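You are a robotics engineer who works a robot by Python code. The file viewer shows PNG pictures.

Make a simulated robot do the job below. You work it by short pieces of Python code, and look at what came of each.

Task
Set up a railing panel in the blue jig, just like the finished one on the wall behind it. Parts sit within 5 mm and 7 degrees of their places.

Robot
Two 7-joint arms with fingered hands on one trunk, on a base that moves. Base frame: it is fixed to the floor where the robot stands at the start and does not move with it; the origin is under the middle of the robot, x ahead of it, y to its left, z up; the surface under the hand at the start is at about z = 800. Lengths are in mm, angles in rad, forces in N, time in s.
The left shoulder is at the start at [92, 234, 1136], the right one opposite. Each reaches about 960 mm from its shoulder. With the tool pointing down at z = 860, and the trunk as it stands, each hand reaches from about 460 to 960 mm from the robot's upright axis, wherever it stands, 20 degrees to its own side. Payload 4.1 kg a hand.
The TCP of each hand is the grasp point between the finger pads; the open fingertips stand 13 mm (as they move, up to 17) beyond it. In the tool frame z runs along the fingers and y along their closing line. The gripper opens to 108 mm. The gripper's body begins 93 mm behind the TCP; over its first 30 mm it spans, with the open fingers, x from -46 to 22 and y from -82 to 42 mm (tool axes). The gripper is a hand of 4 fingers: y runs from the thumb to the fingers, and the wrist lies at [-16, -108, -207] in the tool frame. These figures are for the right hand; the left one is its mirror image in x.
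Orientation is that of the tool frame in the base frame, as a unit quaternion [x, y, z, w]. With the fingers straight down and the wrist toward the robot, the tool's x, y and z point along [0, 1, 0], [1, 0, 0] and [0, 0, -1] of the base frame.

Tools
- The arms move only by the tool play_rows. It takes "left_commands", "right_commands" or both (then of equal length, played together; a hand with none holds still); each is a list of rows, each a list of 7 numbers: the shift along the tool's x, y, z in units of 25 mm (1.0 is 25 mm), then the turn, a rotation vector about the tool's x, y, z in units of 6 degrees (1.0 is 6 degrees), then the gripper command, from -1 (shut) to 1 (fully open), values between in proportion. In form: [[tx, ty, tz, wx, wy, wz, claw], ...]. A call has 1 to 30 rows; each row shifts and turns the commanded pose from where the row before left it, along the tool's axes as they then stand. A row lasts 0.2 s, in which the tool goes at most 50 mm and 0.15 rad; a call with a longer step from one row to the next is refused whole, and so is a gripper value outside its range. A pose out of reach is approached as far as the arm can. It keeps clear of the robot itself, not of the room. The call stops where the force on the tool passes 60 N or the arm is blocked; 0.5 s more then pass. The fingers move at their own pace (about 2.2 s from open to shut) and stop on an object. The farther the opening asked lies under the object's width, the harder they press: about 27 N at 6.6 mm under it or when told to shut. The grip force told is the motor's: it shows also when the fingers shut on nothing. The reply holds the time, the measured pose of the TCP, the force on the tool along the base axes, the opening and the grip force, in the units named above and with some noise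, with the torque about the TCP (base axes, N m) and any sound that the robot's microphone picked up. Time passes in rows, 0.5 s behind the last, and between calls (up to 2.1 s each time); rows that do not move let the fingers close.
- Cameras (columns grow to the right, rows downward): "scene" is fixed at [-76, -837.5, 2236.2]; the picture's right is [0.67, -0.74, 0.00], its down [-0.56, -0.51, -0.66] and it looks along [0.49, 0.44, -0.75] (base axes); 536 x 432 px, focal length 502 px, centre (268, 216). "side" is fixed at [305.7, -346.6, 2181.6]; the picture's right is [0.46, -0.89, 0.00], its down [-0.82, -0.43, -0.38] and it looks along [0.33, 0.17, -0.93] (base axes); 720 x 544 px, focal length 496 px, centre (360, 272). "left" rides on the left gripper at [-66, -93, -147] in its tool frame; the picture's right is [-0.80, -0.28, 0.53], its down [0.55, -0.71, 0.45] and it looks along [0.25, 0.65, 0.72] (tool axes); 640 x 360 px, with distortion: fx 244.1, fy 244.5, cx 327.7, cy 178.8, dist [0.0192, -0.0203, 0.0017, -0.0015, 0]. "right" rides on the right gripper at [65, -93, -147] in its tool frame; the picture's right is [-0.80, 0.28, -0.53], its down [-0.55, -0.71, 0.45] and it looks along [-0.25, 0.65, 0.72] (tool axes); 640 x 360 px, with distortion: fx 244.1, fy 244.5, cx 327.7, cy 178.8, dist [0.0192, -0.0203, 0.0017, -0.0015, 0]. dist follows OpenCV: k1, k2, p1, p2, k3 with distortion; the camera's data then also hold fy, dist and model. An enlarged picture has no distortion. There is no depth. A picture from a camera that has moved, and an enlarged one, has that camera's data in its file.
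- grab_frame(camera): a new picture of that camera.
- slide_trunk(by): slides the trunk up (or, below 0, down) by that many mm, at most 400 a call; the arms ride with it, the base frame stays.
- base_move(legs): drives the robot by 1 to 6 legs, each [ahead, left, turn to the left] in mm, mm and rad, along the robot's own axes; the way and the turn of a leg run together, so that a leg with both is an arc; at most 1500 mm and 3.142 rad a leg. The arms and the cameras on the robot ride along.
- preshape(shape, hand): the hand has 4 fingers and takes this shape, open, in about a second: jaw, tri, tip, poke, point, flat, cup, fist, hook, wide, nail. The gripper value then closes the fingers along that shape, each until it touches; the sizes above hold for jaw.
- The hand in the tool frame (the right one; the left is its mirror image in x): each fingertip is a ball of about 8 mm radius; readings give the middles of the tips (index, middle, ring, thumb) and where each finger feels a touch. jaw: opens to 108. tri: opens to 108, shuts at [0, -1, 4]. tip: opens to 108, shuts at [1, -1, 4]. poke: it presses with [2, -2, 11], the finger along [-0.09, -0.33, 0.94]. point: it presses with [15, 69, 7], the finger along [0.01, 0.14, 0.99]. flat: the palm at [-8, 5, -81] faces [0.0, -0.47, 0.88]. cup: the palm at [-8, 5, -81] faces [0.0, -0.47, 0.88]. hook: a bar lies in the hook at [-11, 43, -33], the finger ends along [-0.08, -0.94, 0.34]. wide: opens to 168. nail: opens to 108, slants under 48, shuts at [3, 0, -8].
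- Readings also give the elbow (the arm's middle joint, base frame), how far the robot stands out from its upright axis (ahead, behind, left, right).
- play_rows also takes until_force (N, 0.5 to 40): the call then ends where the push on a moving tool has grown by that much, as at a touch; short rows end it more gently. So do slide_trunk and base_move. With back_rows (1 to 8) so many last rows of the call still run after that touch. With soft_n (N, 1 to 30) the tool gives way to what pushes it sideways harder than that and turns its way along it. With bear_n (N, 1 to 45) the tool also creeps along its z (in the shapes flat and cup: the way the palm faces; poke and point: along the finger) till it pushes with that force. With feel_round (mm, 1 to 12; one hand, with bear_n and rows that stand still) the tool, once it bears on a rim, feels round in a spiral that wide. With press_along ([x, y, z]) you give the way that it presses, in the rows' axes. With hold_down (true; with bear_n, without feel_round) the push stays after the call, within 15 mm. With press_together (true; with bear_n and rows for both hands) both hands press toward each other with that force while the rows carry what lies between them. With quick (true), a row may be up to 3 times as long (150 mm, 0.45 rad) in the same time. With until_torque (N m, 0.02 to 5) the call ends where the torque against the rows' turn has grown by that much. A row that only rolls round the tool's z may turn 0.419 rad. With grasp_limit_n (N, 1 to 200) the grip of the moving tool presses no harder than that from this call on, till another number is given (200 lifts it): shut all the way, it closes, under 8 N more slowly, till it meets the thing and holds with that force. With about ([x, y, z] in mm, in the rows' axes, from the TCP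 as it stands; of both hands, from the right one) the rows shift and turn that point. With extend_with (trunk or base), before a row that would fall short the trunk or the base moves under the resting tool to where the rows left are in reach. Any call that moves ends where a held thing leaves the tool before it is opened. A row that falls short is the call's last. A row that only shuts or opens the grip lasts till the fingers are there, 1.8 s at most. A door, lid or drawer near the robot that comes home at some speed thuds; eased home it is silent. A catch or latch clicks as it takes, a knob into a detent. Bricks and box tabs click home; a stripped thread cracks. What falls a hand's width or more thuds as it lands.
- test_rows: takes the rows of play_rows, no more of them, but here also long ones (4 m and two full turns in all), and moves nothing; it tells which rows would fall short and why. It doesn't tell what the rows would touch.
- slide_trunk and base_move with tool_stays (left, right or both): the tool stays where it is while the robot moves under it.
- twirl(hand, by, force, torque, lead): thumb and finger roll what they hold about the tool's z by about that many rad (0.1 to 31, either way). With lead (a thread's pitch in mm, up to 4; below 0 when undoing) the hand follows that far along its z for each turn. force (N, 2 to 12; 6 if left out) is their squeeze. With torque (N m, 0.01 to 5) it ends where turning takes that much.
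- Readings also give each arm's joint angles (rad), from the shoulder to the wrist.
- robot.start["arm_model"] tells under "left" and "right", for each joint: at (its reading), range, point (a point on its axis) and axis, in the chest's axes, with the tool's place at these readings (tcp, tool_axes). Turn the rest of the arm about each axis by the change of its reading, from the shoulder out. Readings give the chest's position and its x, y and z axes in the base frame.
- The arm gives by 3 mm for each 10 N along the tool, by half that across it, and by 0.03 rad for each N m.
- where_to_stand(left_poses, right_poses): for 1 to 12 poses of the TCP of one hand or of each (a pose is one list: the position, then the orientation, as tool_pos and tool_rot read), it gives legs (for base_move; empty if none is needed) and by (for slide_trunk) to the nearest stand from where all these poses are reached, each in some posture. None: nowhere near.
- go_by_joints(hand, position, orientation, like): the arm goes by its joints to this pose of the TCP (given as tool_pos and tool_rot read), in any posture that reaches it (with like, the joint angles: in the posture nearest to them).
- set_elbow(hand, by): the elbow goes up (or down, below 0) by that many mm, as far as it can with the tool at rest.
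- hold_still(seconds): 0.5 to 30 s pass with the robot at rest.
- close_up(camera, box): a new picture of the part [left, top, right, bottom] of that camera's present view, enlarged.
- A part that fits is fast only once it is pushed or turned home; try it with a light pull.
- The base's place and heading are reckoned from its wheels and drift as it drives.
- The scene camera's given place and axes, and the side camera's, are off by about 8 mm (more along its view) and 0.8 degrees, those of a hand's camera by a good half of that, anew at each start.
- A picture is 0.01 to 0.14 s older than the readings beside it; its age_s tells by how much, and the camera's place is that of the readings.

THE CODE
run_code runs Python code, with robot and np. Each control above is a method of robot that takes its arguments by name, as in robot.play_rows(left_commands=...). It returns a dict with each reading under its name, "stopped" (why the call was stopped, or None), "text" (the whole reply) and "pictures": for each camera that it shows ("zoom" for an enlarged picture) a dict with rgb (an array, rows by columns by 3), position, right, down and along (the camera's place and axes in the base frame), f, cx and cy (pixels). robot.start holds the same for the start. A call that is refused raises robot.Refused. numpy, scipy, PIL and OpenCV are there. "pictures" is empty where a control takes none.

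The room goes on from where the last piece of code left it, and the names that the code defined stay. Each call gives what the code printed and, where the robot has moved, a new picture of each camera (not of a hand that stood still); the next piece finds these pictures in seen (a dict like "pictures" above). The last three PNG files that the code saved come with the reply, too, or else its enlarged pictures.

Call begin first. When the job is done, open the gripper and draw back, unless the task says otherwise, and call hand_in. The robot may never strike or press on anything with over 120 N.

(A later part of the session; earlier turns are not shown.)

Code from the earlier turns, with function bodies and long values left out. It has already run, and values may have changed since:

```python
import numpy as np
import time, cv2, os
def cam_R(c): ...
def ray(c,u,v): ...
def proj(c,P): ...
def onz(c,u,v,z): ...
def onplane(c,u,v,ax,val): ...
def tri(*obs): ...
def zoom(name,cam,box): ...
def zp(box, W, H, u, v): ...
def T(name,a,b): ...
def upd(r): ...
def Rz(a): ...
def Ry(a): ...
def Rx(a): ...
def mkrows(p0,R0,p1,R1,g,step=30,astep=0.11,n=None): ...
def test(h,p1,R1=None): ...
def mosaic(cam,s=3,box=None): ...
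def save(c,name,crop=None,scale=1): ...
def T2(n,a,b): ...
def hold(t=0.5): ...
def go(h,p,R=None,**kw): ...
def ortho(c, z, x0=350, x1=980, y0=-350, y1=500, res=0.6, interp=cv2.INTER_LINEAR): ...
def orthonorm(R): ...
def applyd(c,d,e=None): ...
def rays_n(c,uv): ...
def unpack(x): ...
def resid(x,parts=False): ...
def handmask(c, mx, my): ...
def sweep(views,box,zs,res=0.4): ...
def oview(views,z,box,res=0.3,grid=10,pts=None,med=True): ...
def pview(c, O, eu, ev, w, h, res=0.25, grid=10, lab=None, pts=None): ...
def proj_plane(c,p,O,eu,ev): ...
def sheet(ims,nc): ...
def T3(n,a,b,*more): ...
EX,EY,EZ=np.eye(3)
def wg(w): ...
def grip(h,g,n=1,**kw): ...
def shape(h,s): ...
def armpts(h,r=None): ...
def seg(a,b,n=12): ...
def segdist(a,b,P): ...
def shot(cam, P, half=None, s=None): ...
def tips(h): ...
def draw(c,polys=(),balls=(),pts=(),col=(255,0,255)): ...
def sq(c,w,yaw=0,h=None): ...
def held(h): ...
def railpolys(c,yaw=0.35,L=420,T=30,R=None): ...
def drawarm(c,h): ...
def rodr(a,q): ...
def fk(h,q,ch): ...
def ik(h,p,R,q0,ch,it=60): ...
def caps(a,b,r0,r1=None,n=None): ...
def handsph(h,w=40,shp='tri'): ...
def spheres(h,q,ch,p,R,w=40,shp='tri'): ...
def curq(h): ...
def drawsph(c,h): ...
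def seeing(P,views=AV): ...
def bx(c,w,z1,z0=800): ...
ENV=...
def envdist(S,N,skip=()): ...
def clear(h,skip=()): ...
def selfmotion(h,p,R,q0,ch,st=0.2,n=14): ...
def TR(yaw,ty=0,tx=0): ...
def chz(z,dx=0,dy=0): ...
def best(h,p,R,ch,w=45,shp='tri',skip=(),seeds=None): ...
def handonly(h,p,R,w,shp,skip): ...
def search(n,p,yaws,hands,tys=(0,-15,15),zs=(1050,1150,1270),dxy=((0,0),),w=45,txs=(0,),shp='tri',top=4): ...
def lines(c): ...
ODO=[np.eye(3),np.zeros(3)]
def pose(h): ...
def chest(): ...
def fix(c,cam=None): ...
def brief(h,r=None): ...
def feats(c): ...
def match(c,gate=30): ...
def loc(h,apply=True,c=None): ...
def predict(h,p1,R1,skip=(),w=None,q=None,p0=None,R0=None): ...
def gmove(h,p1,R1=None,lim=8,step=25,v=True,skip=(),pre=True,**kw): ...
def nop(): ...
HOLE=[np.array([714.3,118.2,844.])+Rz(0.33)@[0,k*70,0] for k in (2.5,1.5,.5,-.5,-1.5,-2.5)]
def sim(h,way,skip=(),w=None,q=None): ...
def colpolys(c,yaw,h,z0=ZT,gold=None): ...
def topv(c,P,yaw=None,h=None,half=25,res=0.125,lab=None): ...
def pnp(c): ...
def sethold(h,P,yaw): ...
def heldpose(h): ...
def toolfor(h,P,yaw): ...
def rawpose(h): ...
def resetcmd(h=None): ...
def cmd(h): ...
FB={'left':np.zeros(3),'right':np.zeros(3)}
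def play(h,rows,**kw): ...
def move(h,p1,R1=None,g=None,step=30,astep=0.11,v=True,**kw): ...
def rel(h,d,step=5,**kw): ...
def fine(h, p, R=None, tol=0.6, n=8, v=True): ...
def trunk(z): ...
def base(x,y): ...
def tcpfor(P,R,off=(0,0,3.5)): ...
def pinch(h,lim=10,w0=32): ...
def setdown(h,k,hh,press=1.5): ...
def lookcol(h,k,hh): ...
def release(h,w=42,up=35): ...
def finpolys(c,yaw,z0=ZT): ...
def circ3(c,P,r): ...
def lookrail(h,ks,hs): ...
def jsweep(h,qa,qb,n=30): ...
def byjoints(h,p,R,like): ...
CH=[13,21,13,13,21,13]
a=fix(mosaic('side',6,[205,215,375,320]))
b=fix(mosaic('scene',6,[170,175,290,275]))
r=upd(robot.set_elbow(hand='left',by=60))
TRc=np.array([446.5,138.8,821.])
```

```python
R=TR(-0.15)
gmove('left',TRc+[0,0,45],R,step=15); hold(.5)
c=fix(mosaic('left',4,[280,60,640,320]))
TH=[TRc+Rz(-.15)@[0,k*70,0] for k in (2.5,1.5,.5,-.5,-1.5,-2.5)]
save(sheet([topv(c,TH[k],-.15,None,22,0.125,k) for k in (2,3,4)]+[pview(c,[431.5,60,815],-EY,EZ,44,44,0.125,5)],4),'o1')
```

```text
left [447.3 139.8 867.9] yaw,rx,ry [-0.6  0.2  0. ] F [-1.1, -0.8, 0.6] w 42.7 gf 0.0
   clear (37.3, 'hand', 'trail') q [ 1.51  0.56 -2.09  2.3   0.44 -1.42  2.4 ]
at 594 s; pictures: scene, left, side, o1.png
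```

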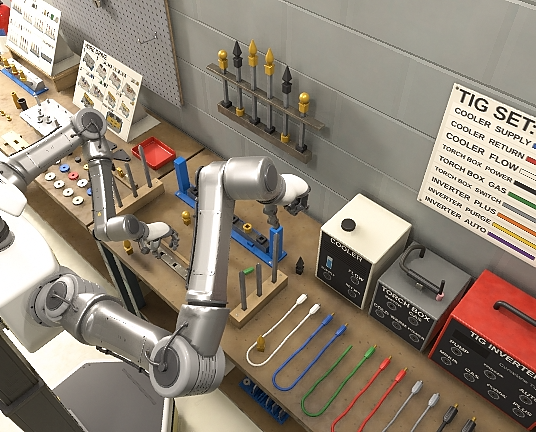

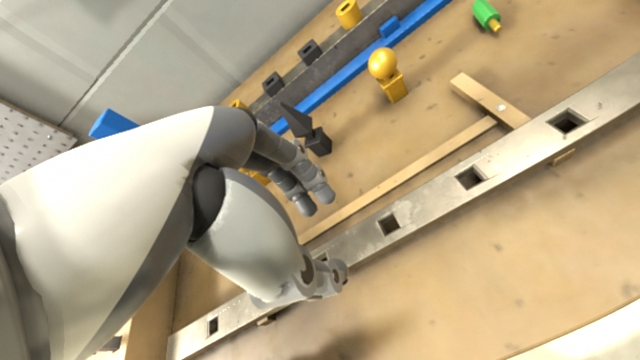

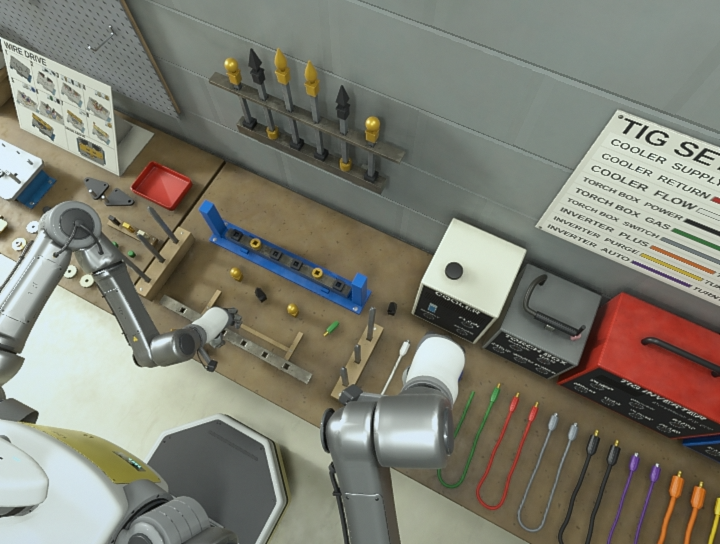

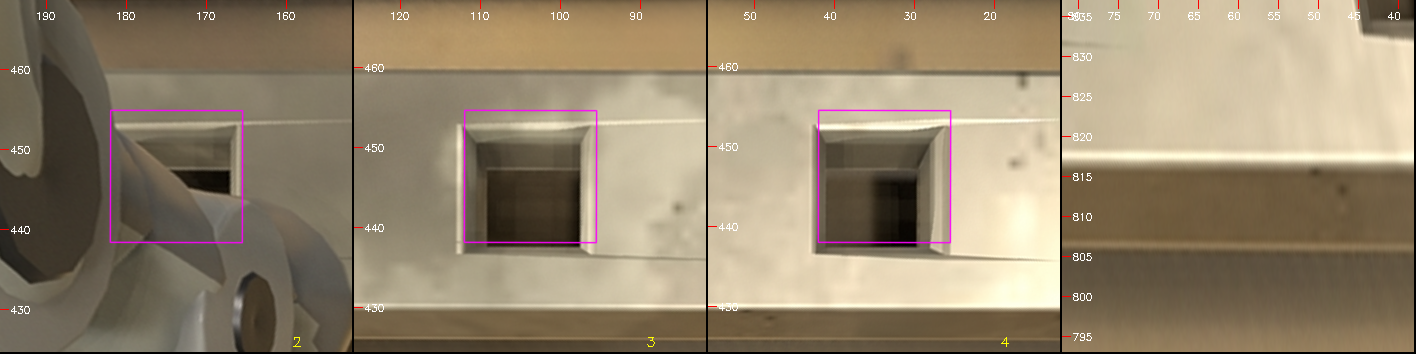

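```python
G=np.array([445.3,139.2,818.6])
move('left',G+[0,0,12],R,step=6,v=False,until_force=3); move('left',G,R,step=2,until_force=3); fine('left',G,R,tol=.7,n=5)
pinch('left',200,34); sethold('left',[445.3,139.2,821],-0.15)
rel('left',[0,0,20],step=3); r=hold(1); print(r['left_mean force'],r['left_ft_torque'],r['left_touch'])
Ph,Rh=heldpose('left')
a=fix(mosaic('side',6,[150,285,325,390])); c=fix(mosaic('left',2,[100,60,640,360]))
save(sheet([draw(x,railpolys(Ph,R=Rh,L=500,T=12)) for x in(a,c)],1),'o1',scale=0.9)
```

```text
left [445.8 139.8 819.3] yaw,rx,ry [-0.1  0.2  0. ] F [0.5, -0.1, 0.3] w 42.7 gf 0.0
left [445.3 138.3 818. ] yaw,rx,ry [-0.2 -0.1 -0.1] F [0.6, -0.6, -0.4] w 42.7 gf 0.0
left [445.1 138.3 818.1] yaw,rx,ry [-0.2 -0.2 -0.2] F [-0.9, 0.4, 0.8] w 25.2 gf 27.0
  touch [[-8.7, 15.7, 3.6], [9.6, 15.7, 3.0], None, [1.0, -13.8, 2.3]] F [-1.52, 0.4, -0.54]
left [445.5 138.7 838. ] yaw,rx,ry [-0.1 -0.2 -0. ] F [1.0, -0.7, -11.0] w 24.5 gf 27.3
[-0.07, -0.1, -10.83] [-0.03, 0.02, 0.02] [[-8.5, 15.6, 3.4], [9.8, 16.8, 3.9], None, [1.2, -13.8, 1.0]]
at 606 s; pictures: scene, left, side, o1.png
```

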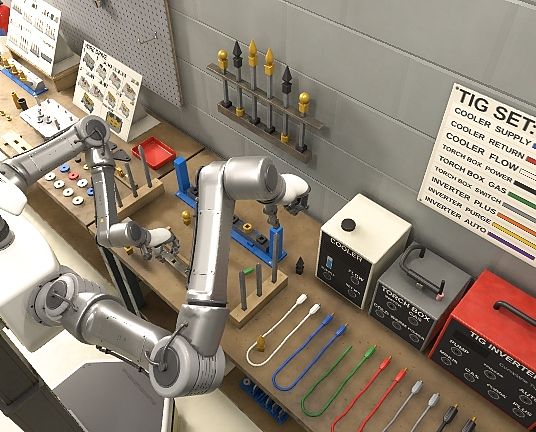

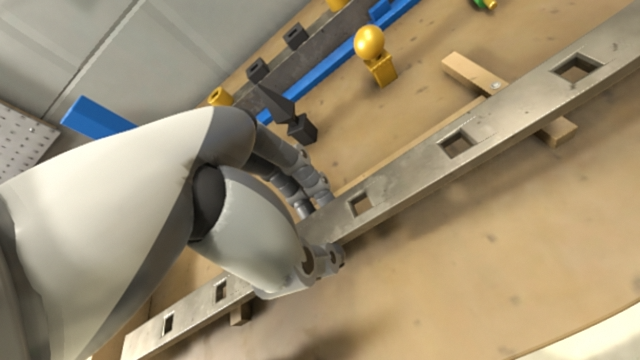

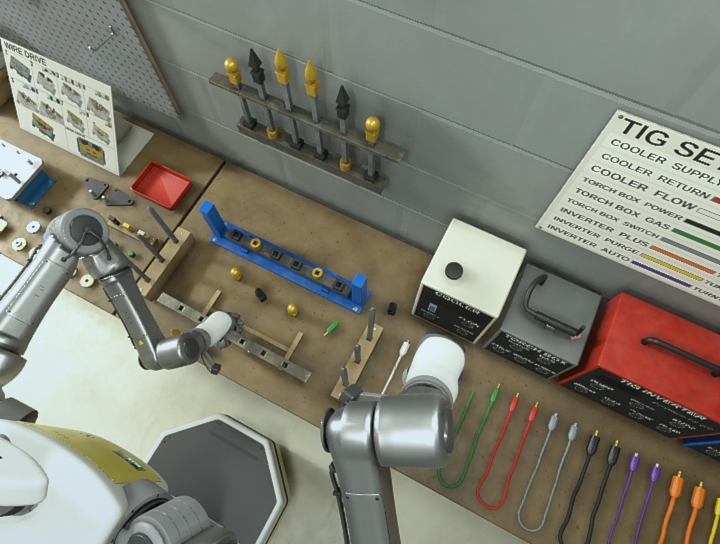

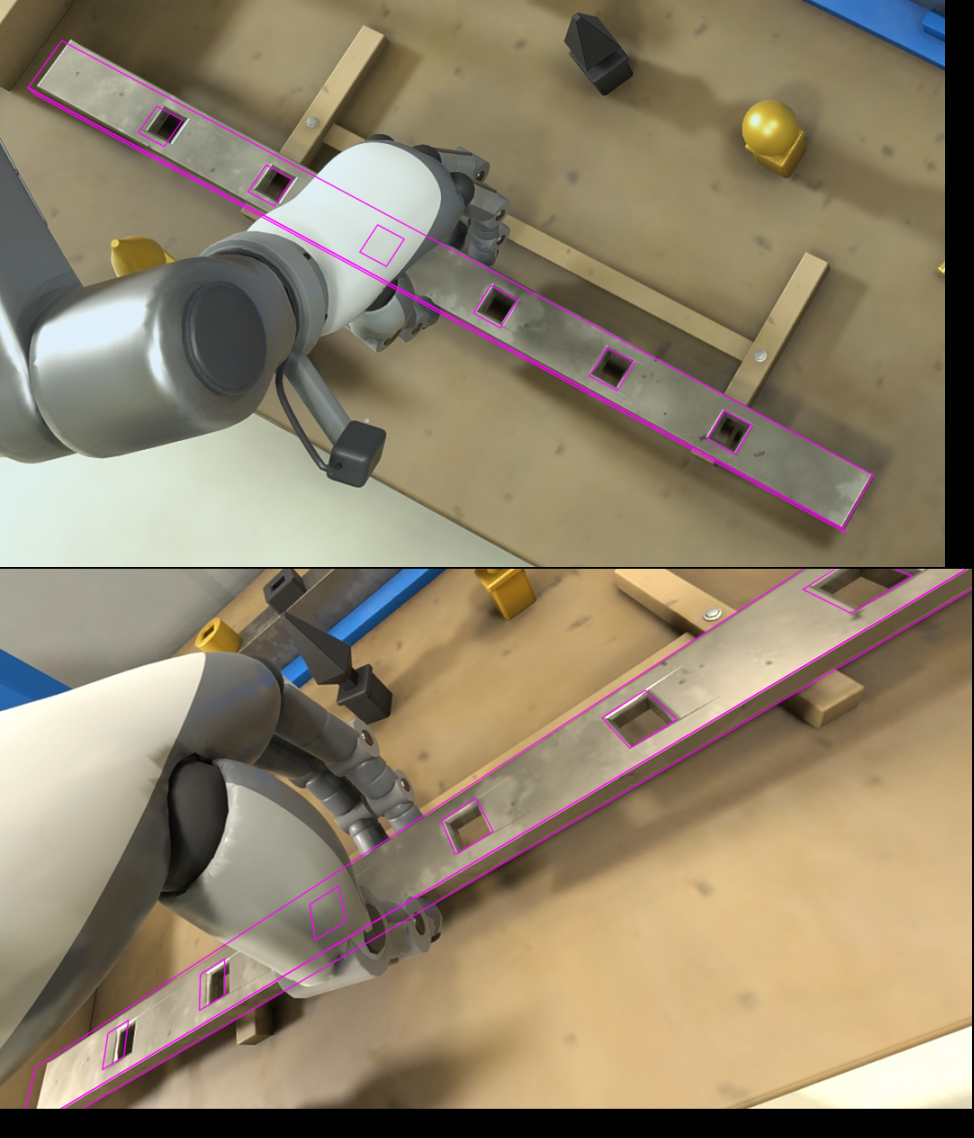

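```python
del ENV['trail']
gmove('left',[460,125,930],R,step=15,v=False); gmove('left',[560,118,1015],TR(0.33),step=18,v=False)
r=hold(.5); print(r['left_touch'],r['left_ft_torque'])
Ph,Rh=heldpose('left')
a=fix(mosaic('side',4,[150,220,350,370])); c=fix(mosaic('left',2,[100,20,640,360]))
save(sheet([draw(x,railpolys(Ph,R=Rh,L=500,T=12)) for x in(a,c)],2),'o1',scale=0.9)
```

```text
[[-8.2, 15.5, 4.5], [9.5, 15.9, 3.9], None, [0.8, -14.6, 2.9]] [-0.02, -0.01, 0.02]
at 615 s; pictures: scene, left, side, o1.png
```

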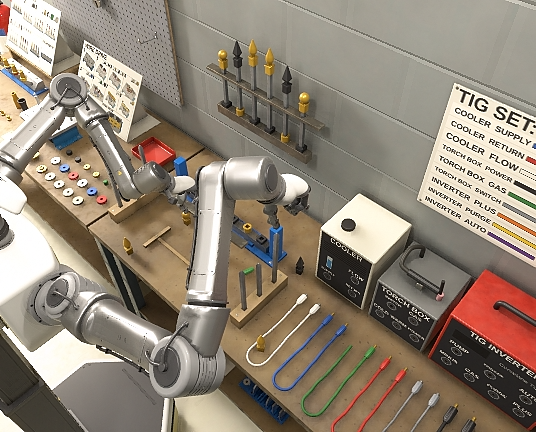

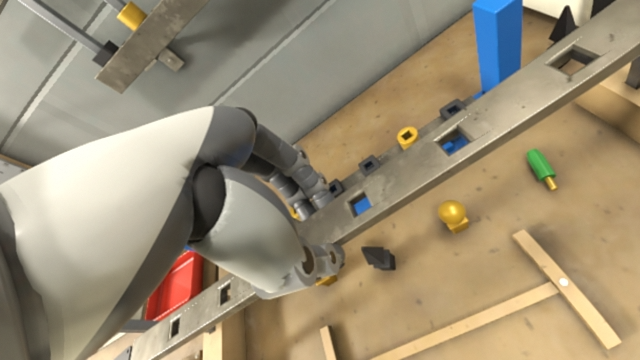

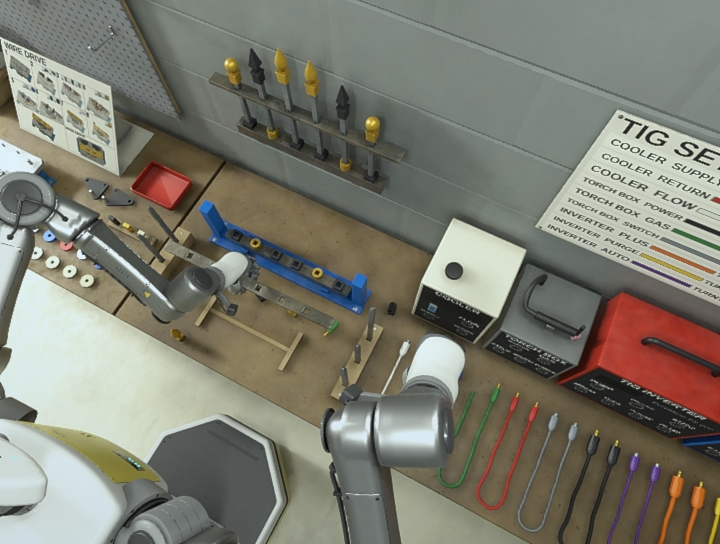

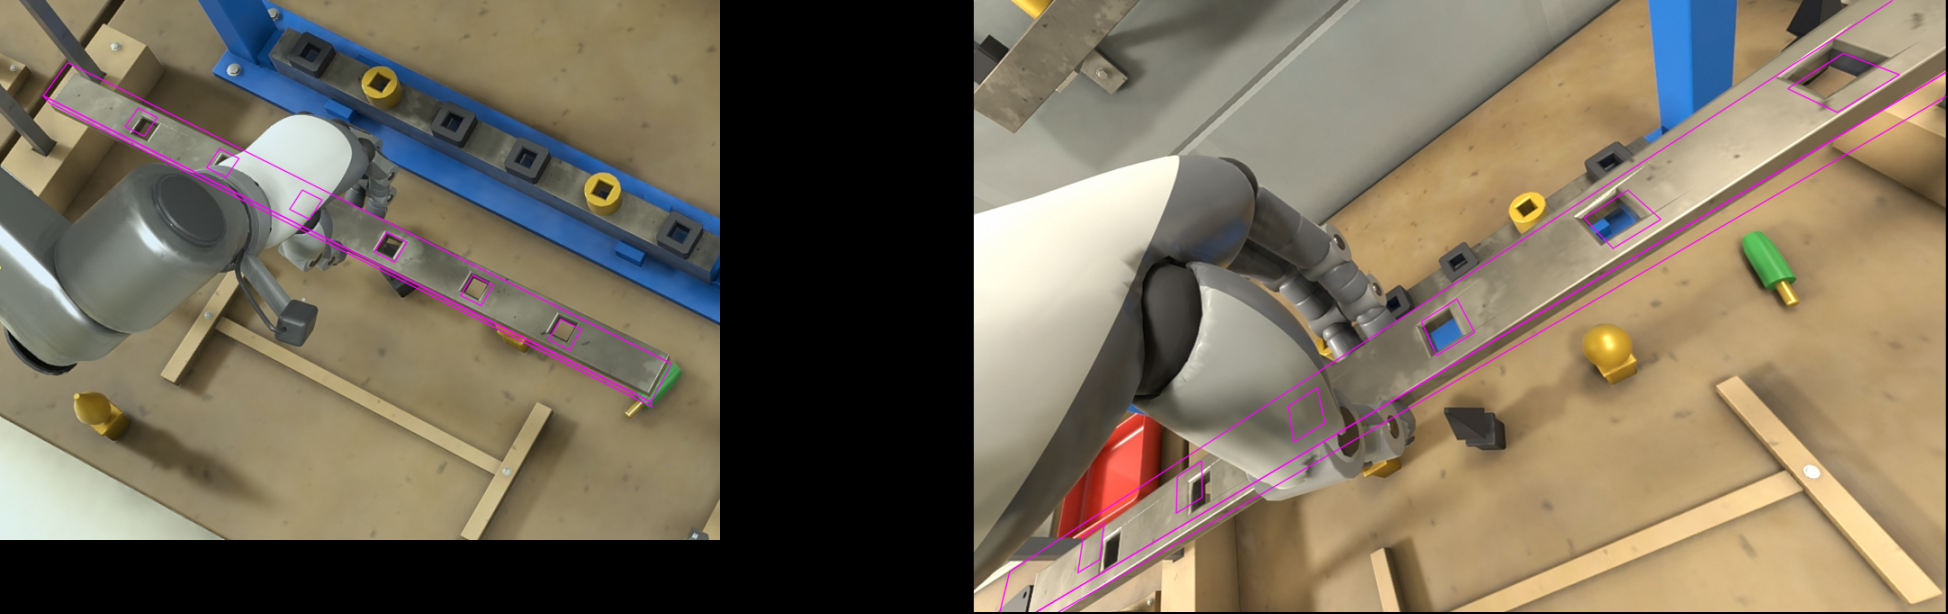

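```python
p,R2=toolfor('left',[714.3,118.2,1012],0.33); R3=Rx(2.2)@R2
gmove('left',p,R3,step=18,v=False)
move('left',p+[0,0,-14],R3,step=5,until_force=4); fine('left',p+[0,0,-14],R3,n=3)
r=hold(.5); print(r['left_touch'],r['left_ft_torque'],r['left_mean force'])
Ph,Rh=heldpose('left'); Rh=Rz(.33)
a=fix(mosaic('side',5,[190,185,380,305])); c=fix(mosaic('left',2,[100,20,640,360]))
save(sheet([draw(x,railpolys(Ph,R=Rh,L=500,T=12)) for x in(a,c)],2),'o1',scale=0.9); print(Ph)
```

```text
left [712.9 116.9 994.3] yaw,rx,ry [0.6 1.9 0.2] F [0.0, 1.0, -11.1] w 23.8 gf 27.1
left [713.8 117.5 995.4] yaw,rx,ry [0.6 1.9 0.2] F [-0.3, 0.5, -11.1] w 23.8 gf 26.6
[[-8.8, 16.2, 4.6], [8.6, 15.9, 4.2], None, [1.1, -14.2, 3.0]] [-0.02, 0.01, 0.02] [0.15, 0.17, -10.58]
[714.031 118.309 998.333]
at 622 s; pictures: scene, left, side, o1.png
```

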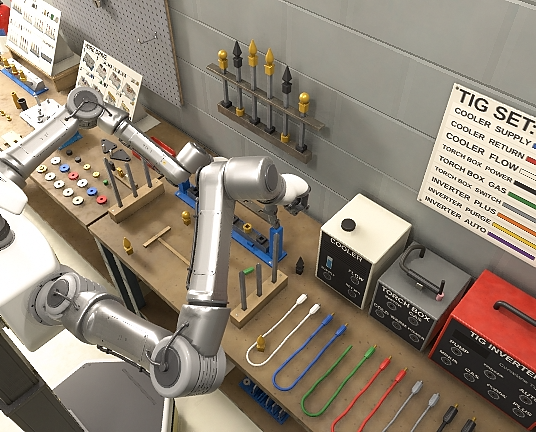

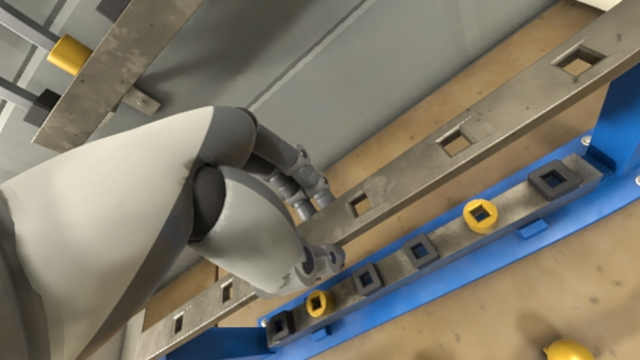

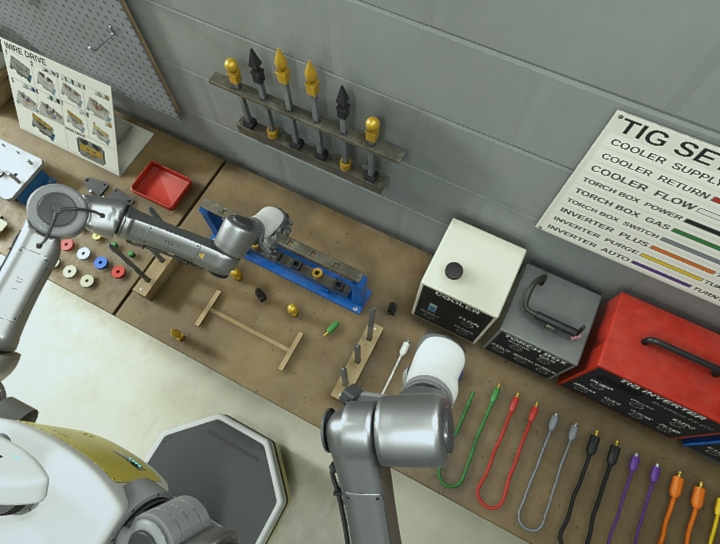

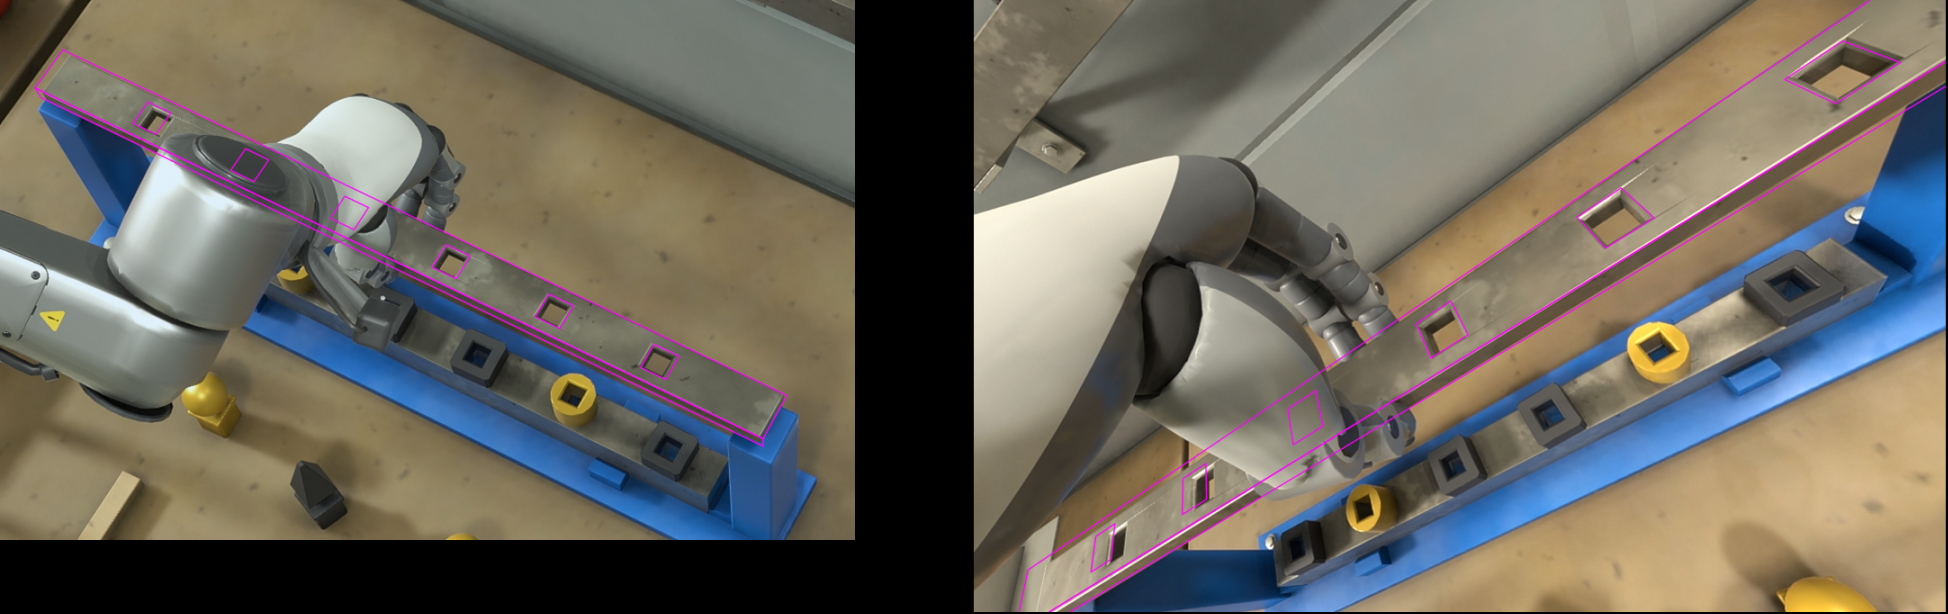

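```python
r=rel('left',[0,0,-22],step=1.5,until_force=8); r=hold(.5); print(r['left_mean force'],r['left_ft_torque'],heldpose('left')[0])
if r['left_mean force'][2]<-3:
    rel('left',[0,0,-2],step=1,until_force=8); r=hold(.5); print(r['left_mean force'],r['left_ft_torque'],heldpose('left')[0])
a=fix(mosaic('side',6,[190,185,380,305])); c=fix(mosaic('left',3,[280,20,640,300]))
print(sweep([a,c],(703,726,-10,60),np.arange(972,990,.25)))
def toph(views,ks,z=980.5):
    return sheet([topv(x,[*HOLE[k][:2],z],0.33,None,19,0.16,k) for x,k in zip(views,ks)],6)
save(toph([a,a,a,a,c,c],[0,3,4,5,3,4]),'o1')
```

```text
left [713.5 116.6 978.2] yaw,rx,ry [0.5 2.  0.1] F [0.2, -1.3, -5.5] w 24.1 gf 27.1 STOP stopped in row 15 (left hand): the force on the tool changed by as much as was asked; the commanded pose now l
[-0.23, -0.85, -6.84] [0.01, -0.03, 0.02] [713.737 117.613 981.232]
left [713.5 117.1 978. ] yaw,rx,ry [0.4 2.  0.1] F [2.2, -0.3, -2.9] w 24.1 gf 27.3
[1.38, 0.22, -3.62] [0.0, -0.04, -0.02] [713.636 117.712 980.932]
(np.float64(975.75), 0.75, [0, 1])
at 627 s; pictures: scene, left, side, o1.png
```

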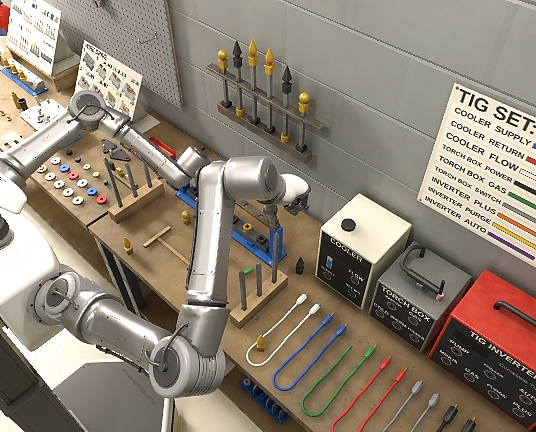

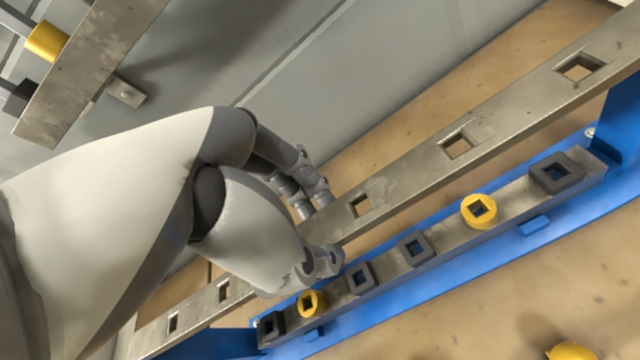

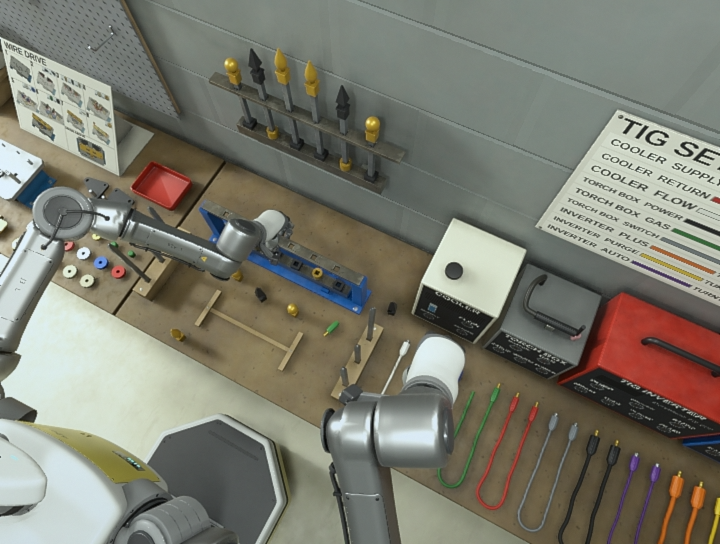

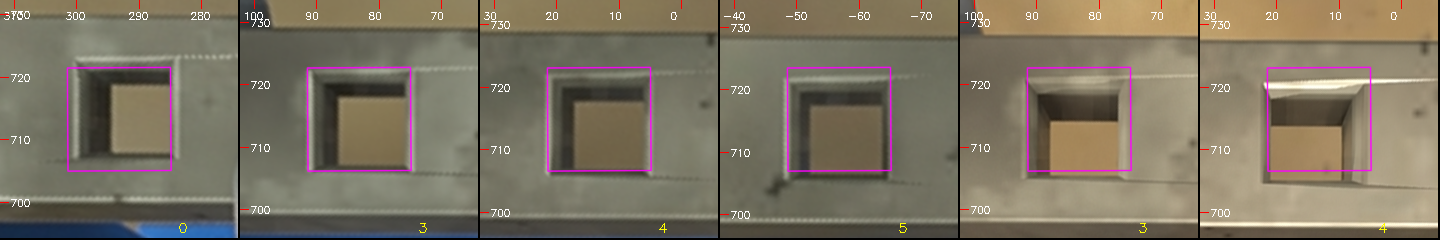

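```python
p,R=cmd('left'); print(p)
rel('left',[0,0,7],step=2,v=False)
p,R=cmd('left'); move('left',[713.9,117.6,p[2]],Rz(0.6)@R)
r=rel('left',[0,0,-10],step=1.5,until_force=7); r=hold(.5); print(r['left_mean force'],heldpose('left')[0])
a=fix(mosaic('side',6,[190,185,380,305]))
save(toph([a]*4,[0,3,4,5],980),'o1',scale=1.4)
```

```text
[714.131 117.287 976.2  ]
left [712.4 116.4 981.8] yaw,rx,ry [1.1 2.  0.2] F [-0.2, 0.1, -11.4] w 24.0 gf 26.8
left [713.6 117.2 978.5] yaw,rx,ry [1.1 2.1 0.1] F [-0.2, -1.1, -6.9] w 24.0 gf 27.1 STOP stopped in row 7 (left hand): the force on the tool changed by as much as was asked; the commanded pose now li
[0.03, -0.08, -7.62] [713.531 118.01  981.533]
at 632 s; pictures: scene, side
```

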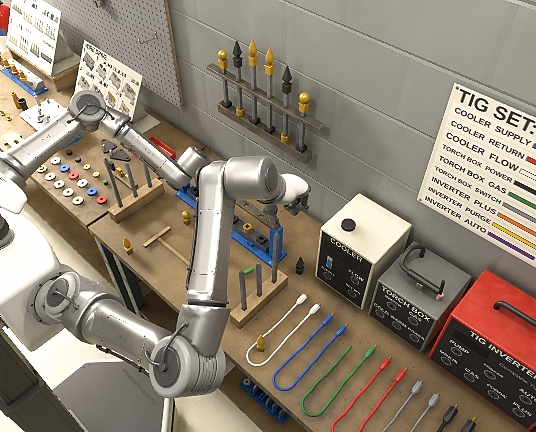

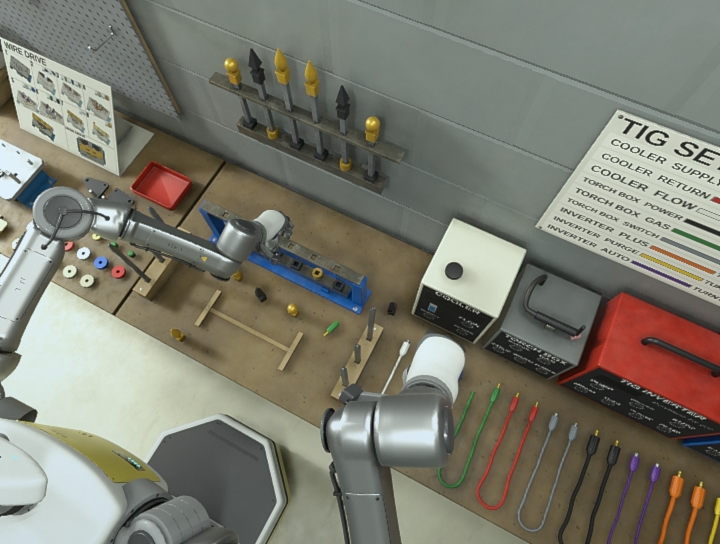

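View /workdir/runs/start0/o1.png

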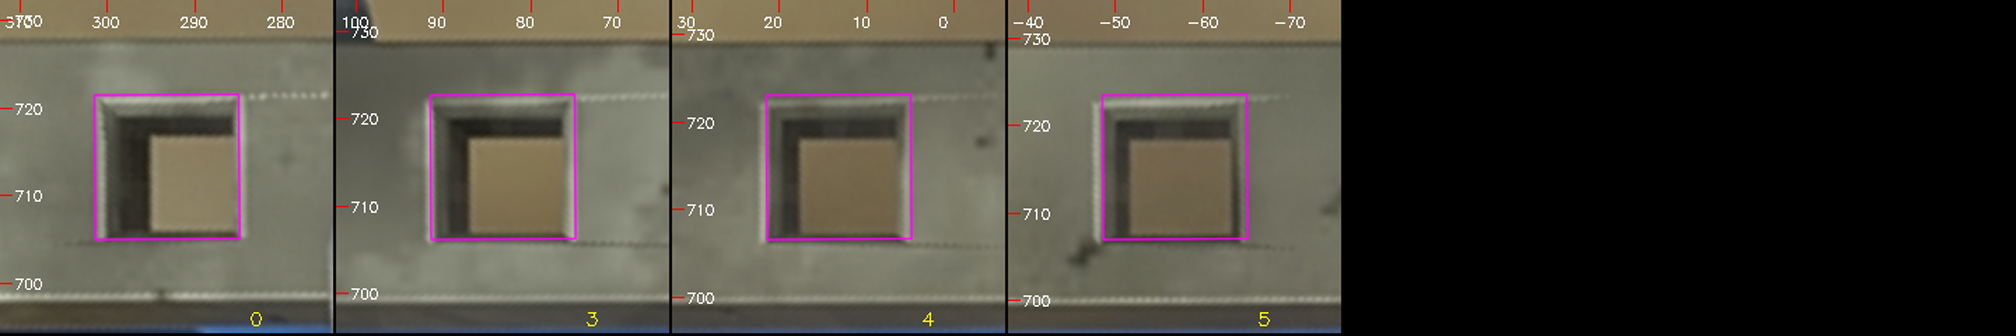

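```python
rel('left',[0,0,-1.5],step=1); grip('left',wg(46)); hold(.5); rel('left',[0,0,40],step=6,v=False)
ENV['trail']=(698,731,-133,369,968,981)
gmove('left',[600,300,1150],TR(0),v=False); gmove('right',[500,-480,1380],TR(0),v=False); hold(.5)
a=fix(mosaic('side',6,[190,185,380,305])); b=fix(mosaic('scene',6,[165,145,295,250])); c=fix(mosaic('left',3,[300,60,640,330]))
for y in (260,120,-20): print(y,sweep([a,b,c],(703,726,y-45,y+45),np.arange(972,990,.25)))
save(toph([a]*6+[b]*6,list(range(6))*2,979.5),'o1')
```

```text
left [713.1 116.8 978.5] yaw,rx,ry [ 0.9  1.9 -0. ] F [1.1, -0.2, -7.4] w 24.1 gf 26.6
260 (np.float64(977.75), 0.75, [0, 1, 2])
120 (np.float64(978.0), 0.75, [0, 1, 2])
-20 (np.float64(978.25), 0.68, [0, 1])
at 646 s; pictures: scene, right, left, side, o1.png
```

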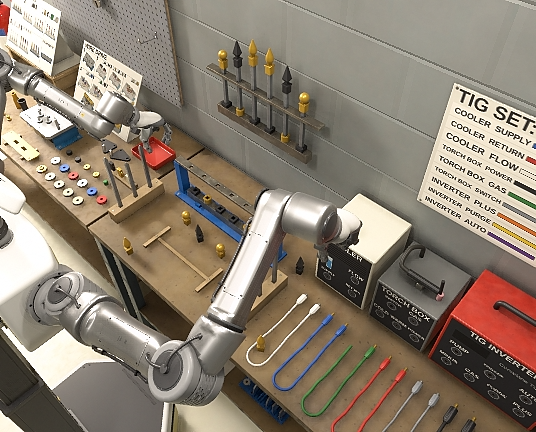

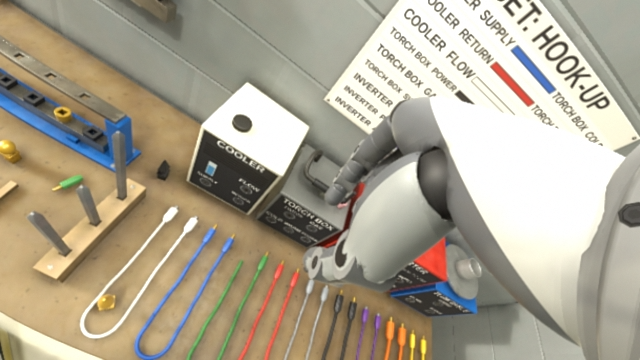

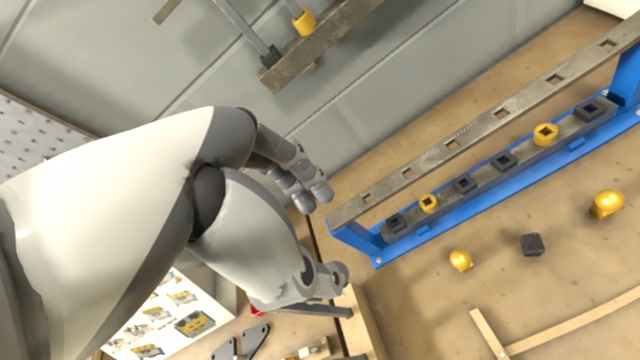

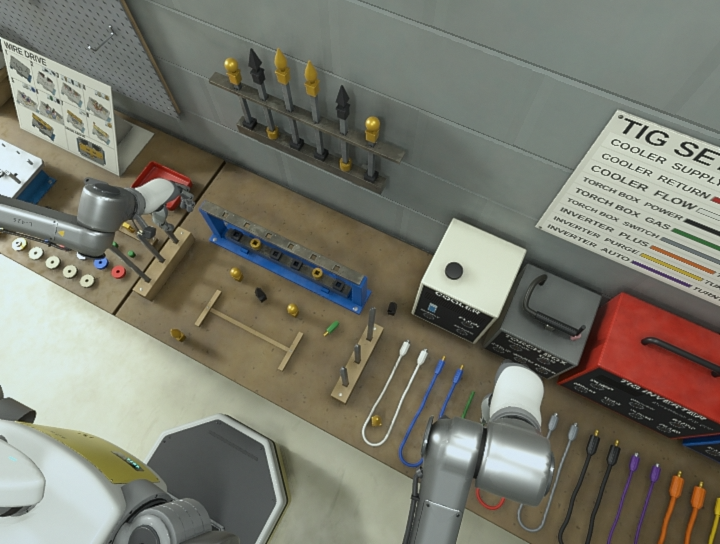

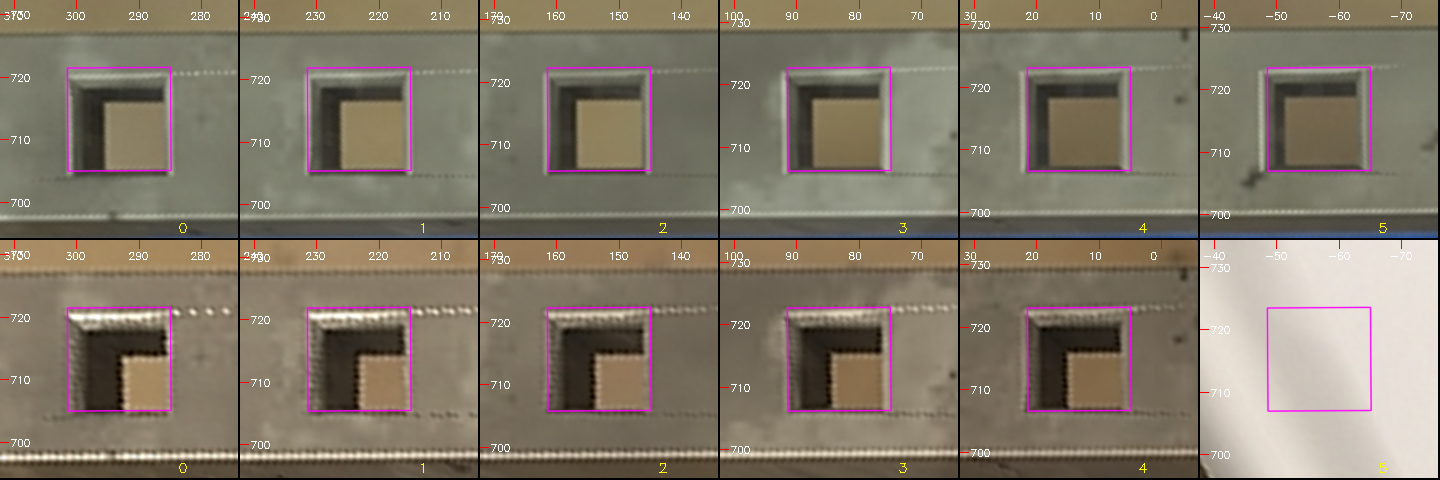

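```python
TZ=978.3
gmove('left',[560,380,1330],TR(0),v=False)
base(-50,118); trunk(1130); print(pose('left')[0],pose('right')[0],clear('right'))
grip('left',wg(30))
gmove('left',[560,330,1130],TR(0)); hold(1); _=loc('left')
gmove('left',[470,441,1135],TR(0),step=15); hold(.5)
P=np.array([472,441,1080.]); z=shot('left',P,s=4); a=shot('side',P); b=shot('scene',P); 
save(sheet([z['rgb'],a['rgb'][100:460,100:620],b['rgb'][40:400]],3),'o1'); PZ=(z,a,b)
```

```text
base [-48.4, 113.6, -0.001] None
trunk [ -47.735  111.214 1130.4  ] None
[ 537.353  374.234 1207.2  ] [ 477.206 -487.062 1258.3  ] (306.5, 'hand', 'cooler')
left [ 559.9  331.8 1131.1] yaw,rx,ry [ 0.   0.1 -0.2] F [0.2, -0.1, -0.4] w 31.6 gf 0.0
   clear (109.7, 'hand', 'pLf') q [ 2.1   1.35 -1.77  2.19  1.42 -1.13  1.33]
loc n 127 shift at [746. 172.] [-1.03 -1.51] turn 0.06 res 0.49
left [ 469.5  441.  1134.9] yaw,rx,ry [ 0.2 -0.4  0.1] F [0.0, 0.1, 0.0] w 31.6 gf 0.1
   clear (35.0, 'hand', 'pLn') q [ 2.11  1.75 -1.73  2.39  1.5  -1.19  1.11]
at 664 s; pictures: scene, right, left, side, o1.png
```

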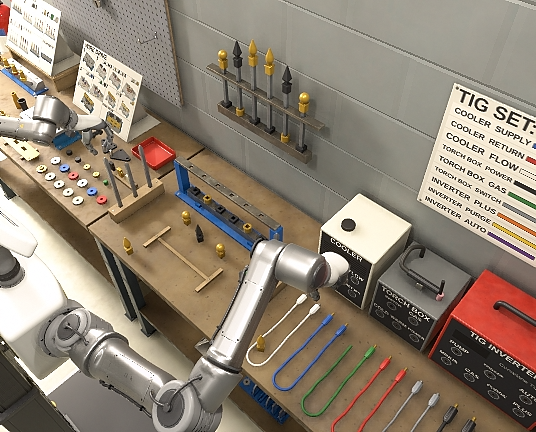

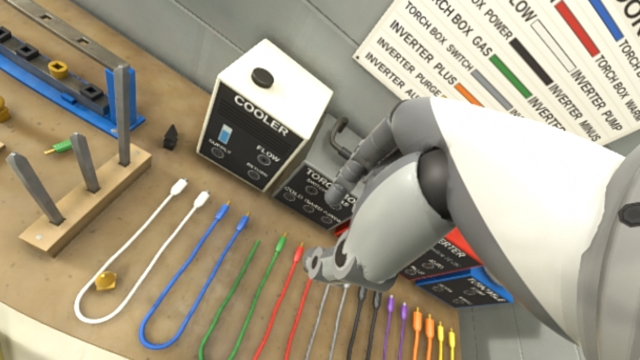

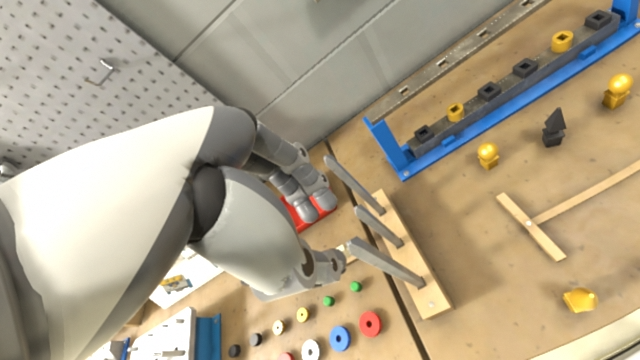

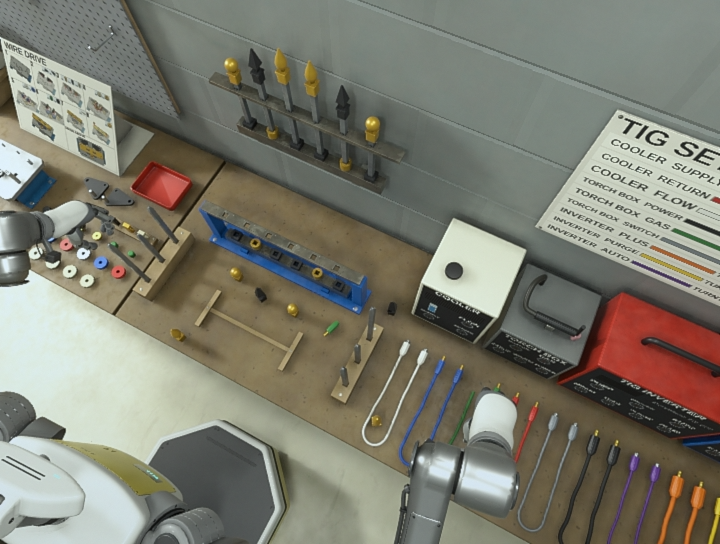

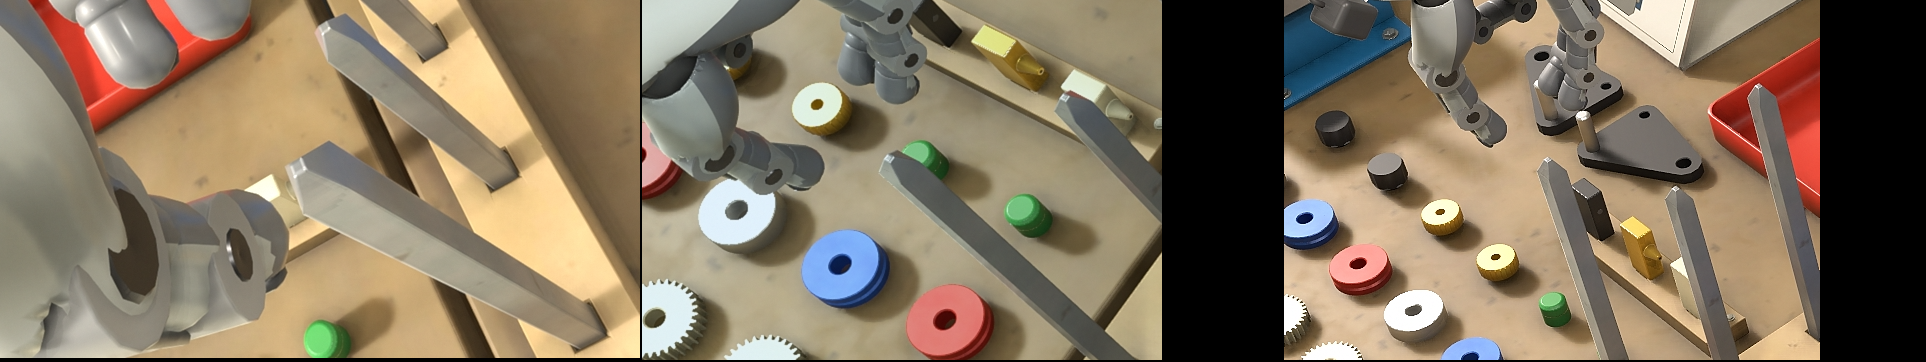

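```python
z,a,b=PZ
P,e=tri((z,296,171),(a,886-642+100,159+100),(b,1546-1284,161+40)); print(P,e)
print(tri((a,886-642+100,159+100),(b,1546-1284,161+40)), 'mid',tri((z,328,31),(a,1064-642+100,97+100),(b,1675-1284,190+40)))
def pickpolys(top,bot,yaw,w=12,tl=12,tw=4,Rm=None):
    top=np.array(top,float);bot=np.array(bot,float); u=top-bot; u/=np.linalg.norm(u)
    ex=Rz(yaw)@EX if Rm is None else Rm; ex=ex-u*(ex@u); ex/=np.linalg.norm(ex); ey=np.cross(u,ex)
    def ring(c,w): return c+np.array([ex+ey,ex-ey,-ex-ey,-ex+ey])*w/2
    rs=[ring(top,tw),ring(top-u*tl,w),ring(bot+u*tl,w),ring(bot,tw)]
    o=list(rs)
    for i in range(4):
        for r0,r1 in zip(rs[:-1],rs[1:]): o.append(np.array([r0[i],r1[i]]))
    return o
bot=np.array([P[0],P[1],803.])
save(sheet([cv2.resize(draw(z,pickpolys(P,bot,0)),None,fx=1.6,fy=1.6),pview(z,[P[0]-6,P[1],1070],-EY,EZ,40,56,0.1,5),pview(z,[P[0],P[1]-6,1070],EX,EZ,40,56,0.1,5)],3)[:,:1990] if False else np.hstack([cv2.resize(draw(z,pickpolys(P,bot,0)),None,fx=1.6,fy=1.6)[:560],pview(z,[P[0]-6,P[1],1070],-EY,EZ,40,56,0.1,5)[:560],pview(z,[P[0],P[1]-6,1070],EX,EZ,40,56,0.1,5)[:560]]),'o1')
```

```text
[ 471.56   441.855 1091.222] [0.5, 0.6, 0.2]
(array([ 472.19 ,  443.54 , 1089.635]), [0.2, 0.2]) mid (array([ 541.651,  441.412, 1021.259]), [1.5, 1.2, 0.2])
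at 664 s; pictures: o1.png
```

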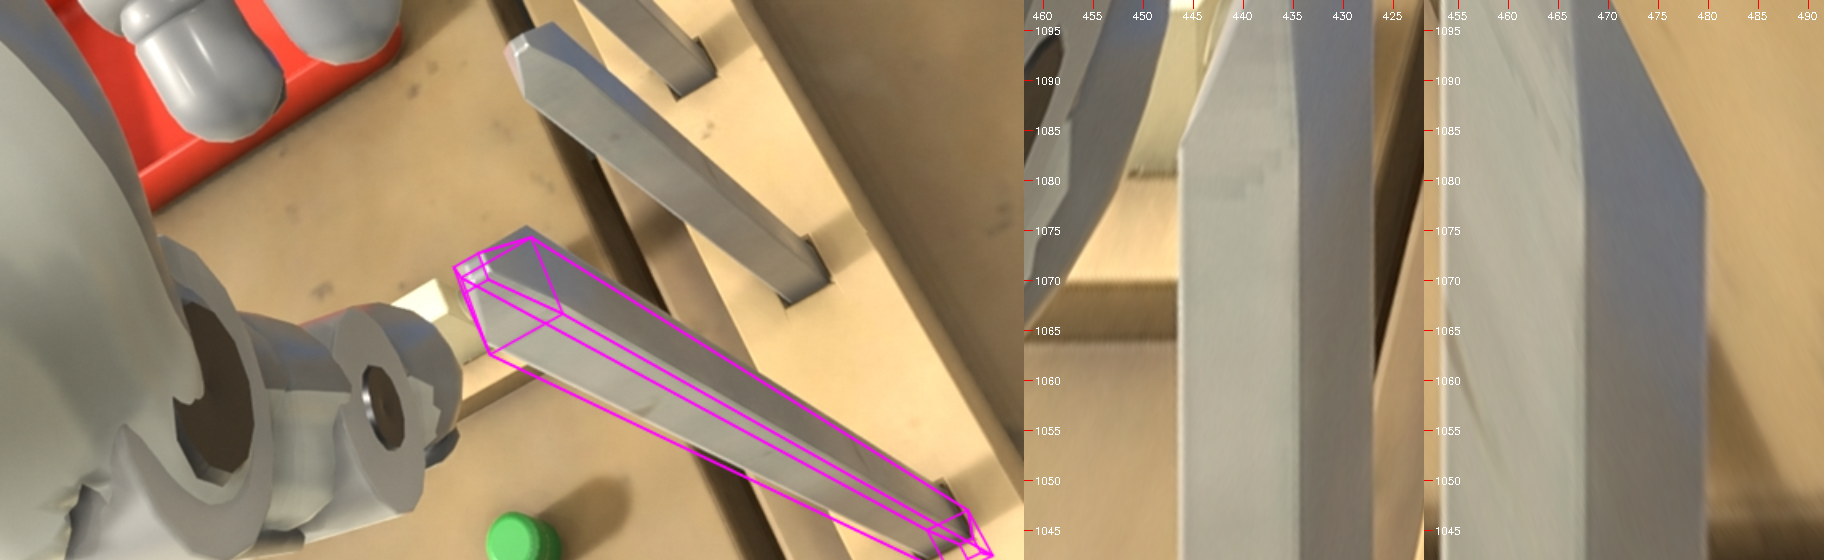

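```python
def pickup(h,name,top,yaw=0,lim=20,d=30,ty=0):
    R=TR(yaw,ty); G=np.array([top[0],top[1],top[2]-d])
    gmove(h,G+[0,0,d+25],R,step=10,v=False,skip=(name,)); fine(h,G+[0,0,d+25],R,tol=1,n=3,v=False)
    r=move(h,G,R,step=5,until_force=3,v=False); assert not r['stopped']; fine(h,G,R,tol=.8,n=5,v=False); print(clear(h,(name,)))
    pinch(h,lim,16); del ENV[name]
    for dz in (10,25,35):
        r=rel(h,[0,0,dz],step=4,v=False,until_force=10); print(r[h+'_wrist_force'],end=' ')
        if r['stopped']: break
    r=hold(1); FB[h]=np.array(r[h+'_mean force']); print('F',FB[h],r[h+'_touch']); brief(h)
shape('left','tip'); grip('left',wg(28))
pickup('left','pLn',[472.2,441.3,1091])
p,R=pose('left'); top=p+[0,0,30]; bot=top-[0,0,288]
z=shot('left',bot,s=6); a=shot('side',bot); b=shot('scene',bot)
save(sheet([draw(z,pickpolys(top,bot,0,tl=10)),draw(a,pickpolys(top,bot,0,tl=10))[90:450,100:620],draw(b,pickpolys(top,bot,0,tl=10))[40:400]],3),'o1'); PZ=(z,a,b)
```

```text
(46.3, 'hand', 'pLm')
left [ 472.3  441.  1063. ] yaw,rx,ry [0.1 0.1 0.1] F [-0.6, 0.2, 1.8] w 12.4 gf 20.2
  touch [[-2.9, 5.9, 3.2], None, None, [-1.2, -5.8, 2.2]] F [-0.09, 0.17, 0.64]
[0.1, 0.2, -5.7] [0.3, -0.1, -3.2] [0.3, -0.9, -3.1] F [ 0.18  0.09 -2.96] [[-3.3, 7.5, 4.1], None, None, [-0.9, -4.8, 1.9]]
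left [ 472.2  440.5 1132.2] yaw,rx,ry [-0.   0.1  0.1] F [0.2, 0.1, -2.7] w 10.8 gf 20.1
at 680 s; pictures: scene, left, side, o1.png
```

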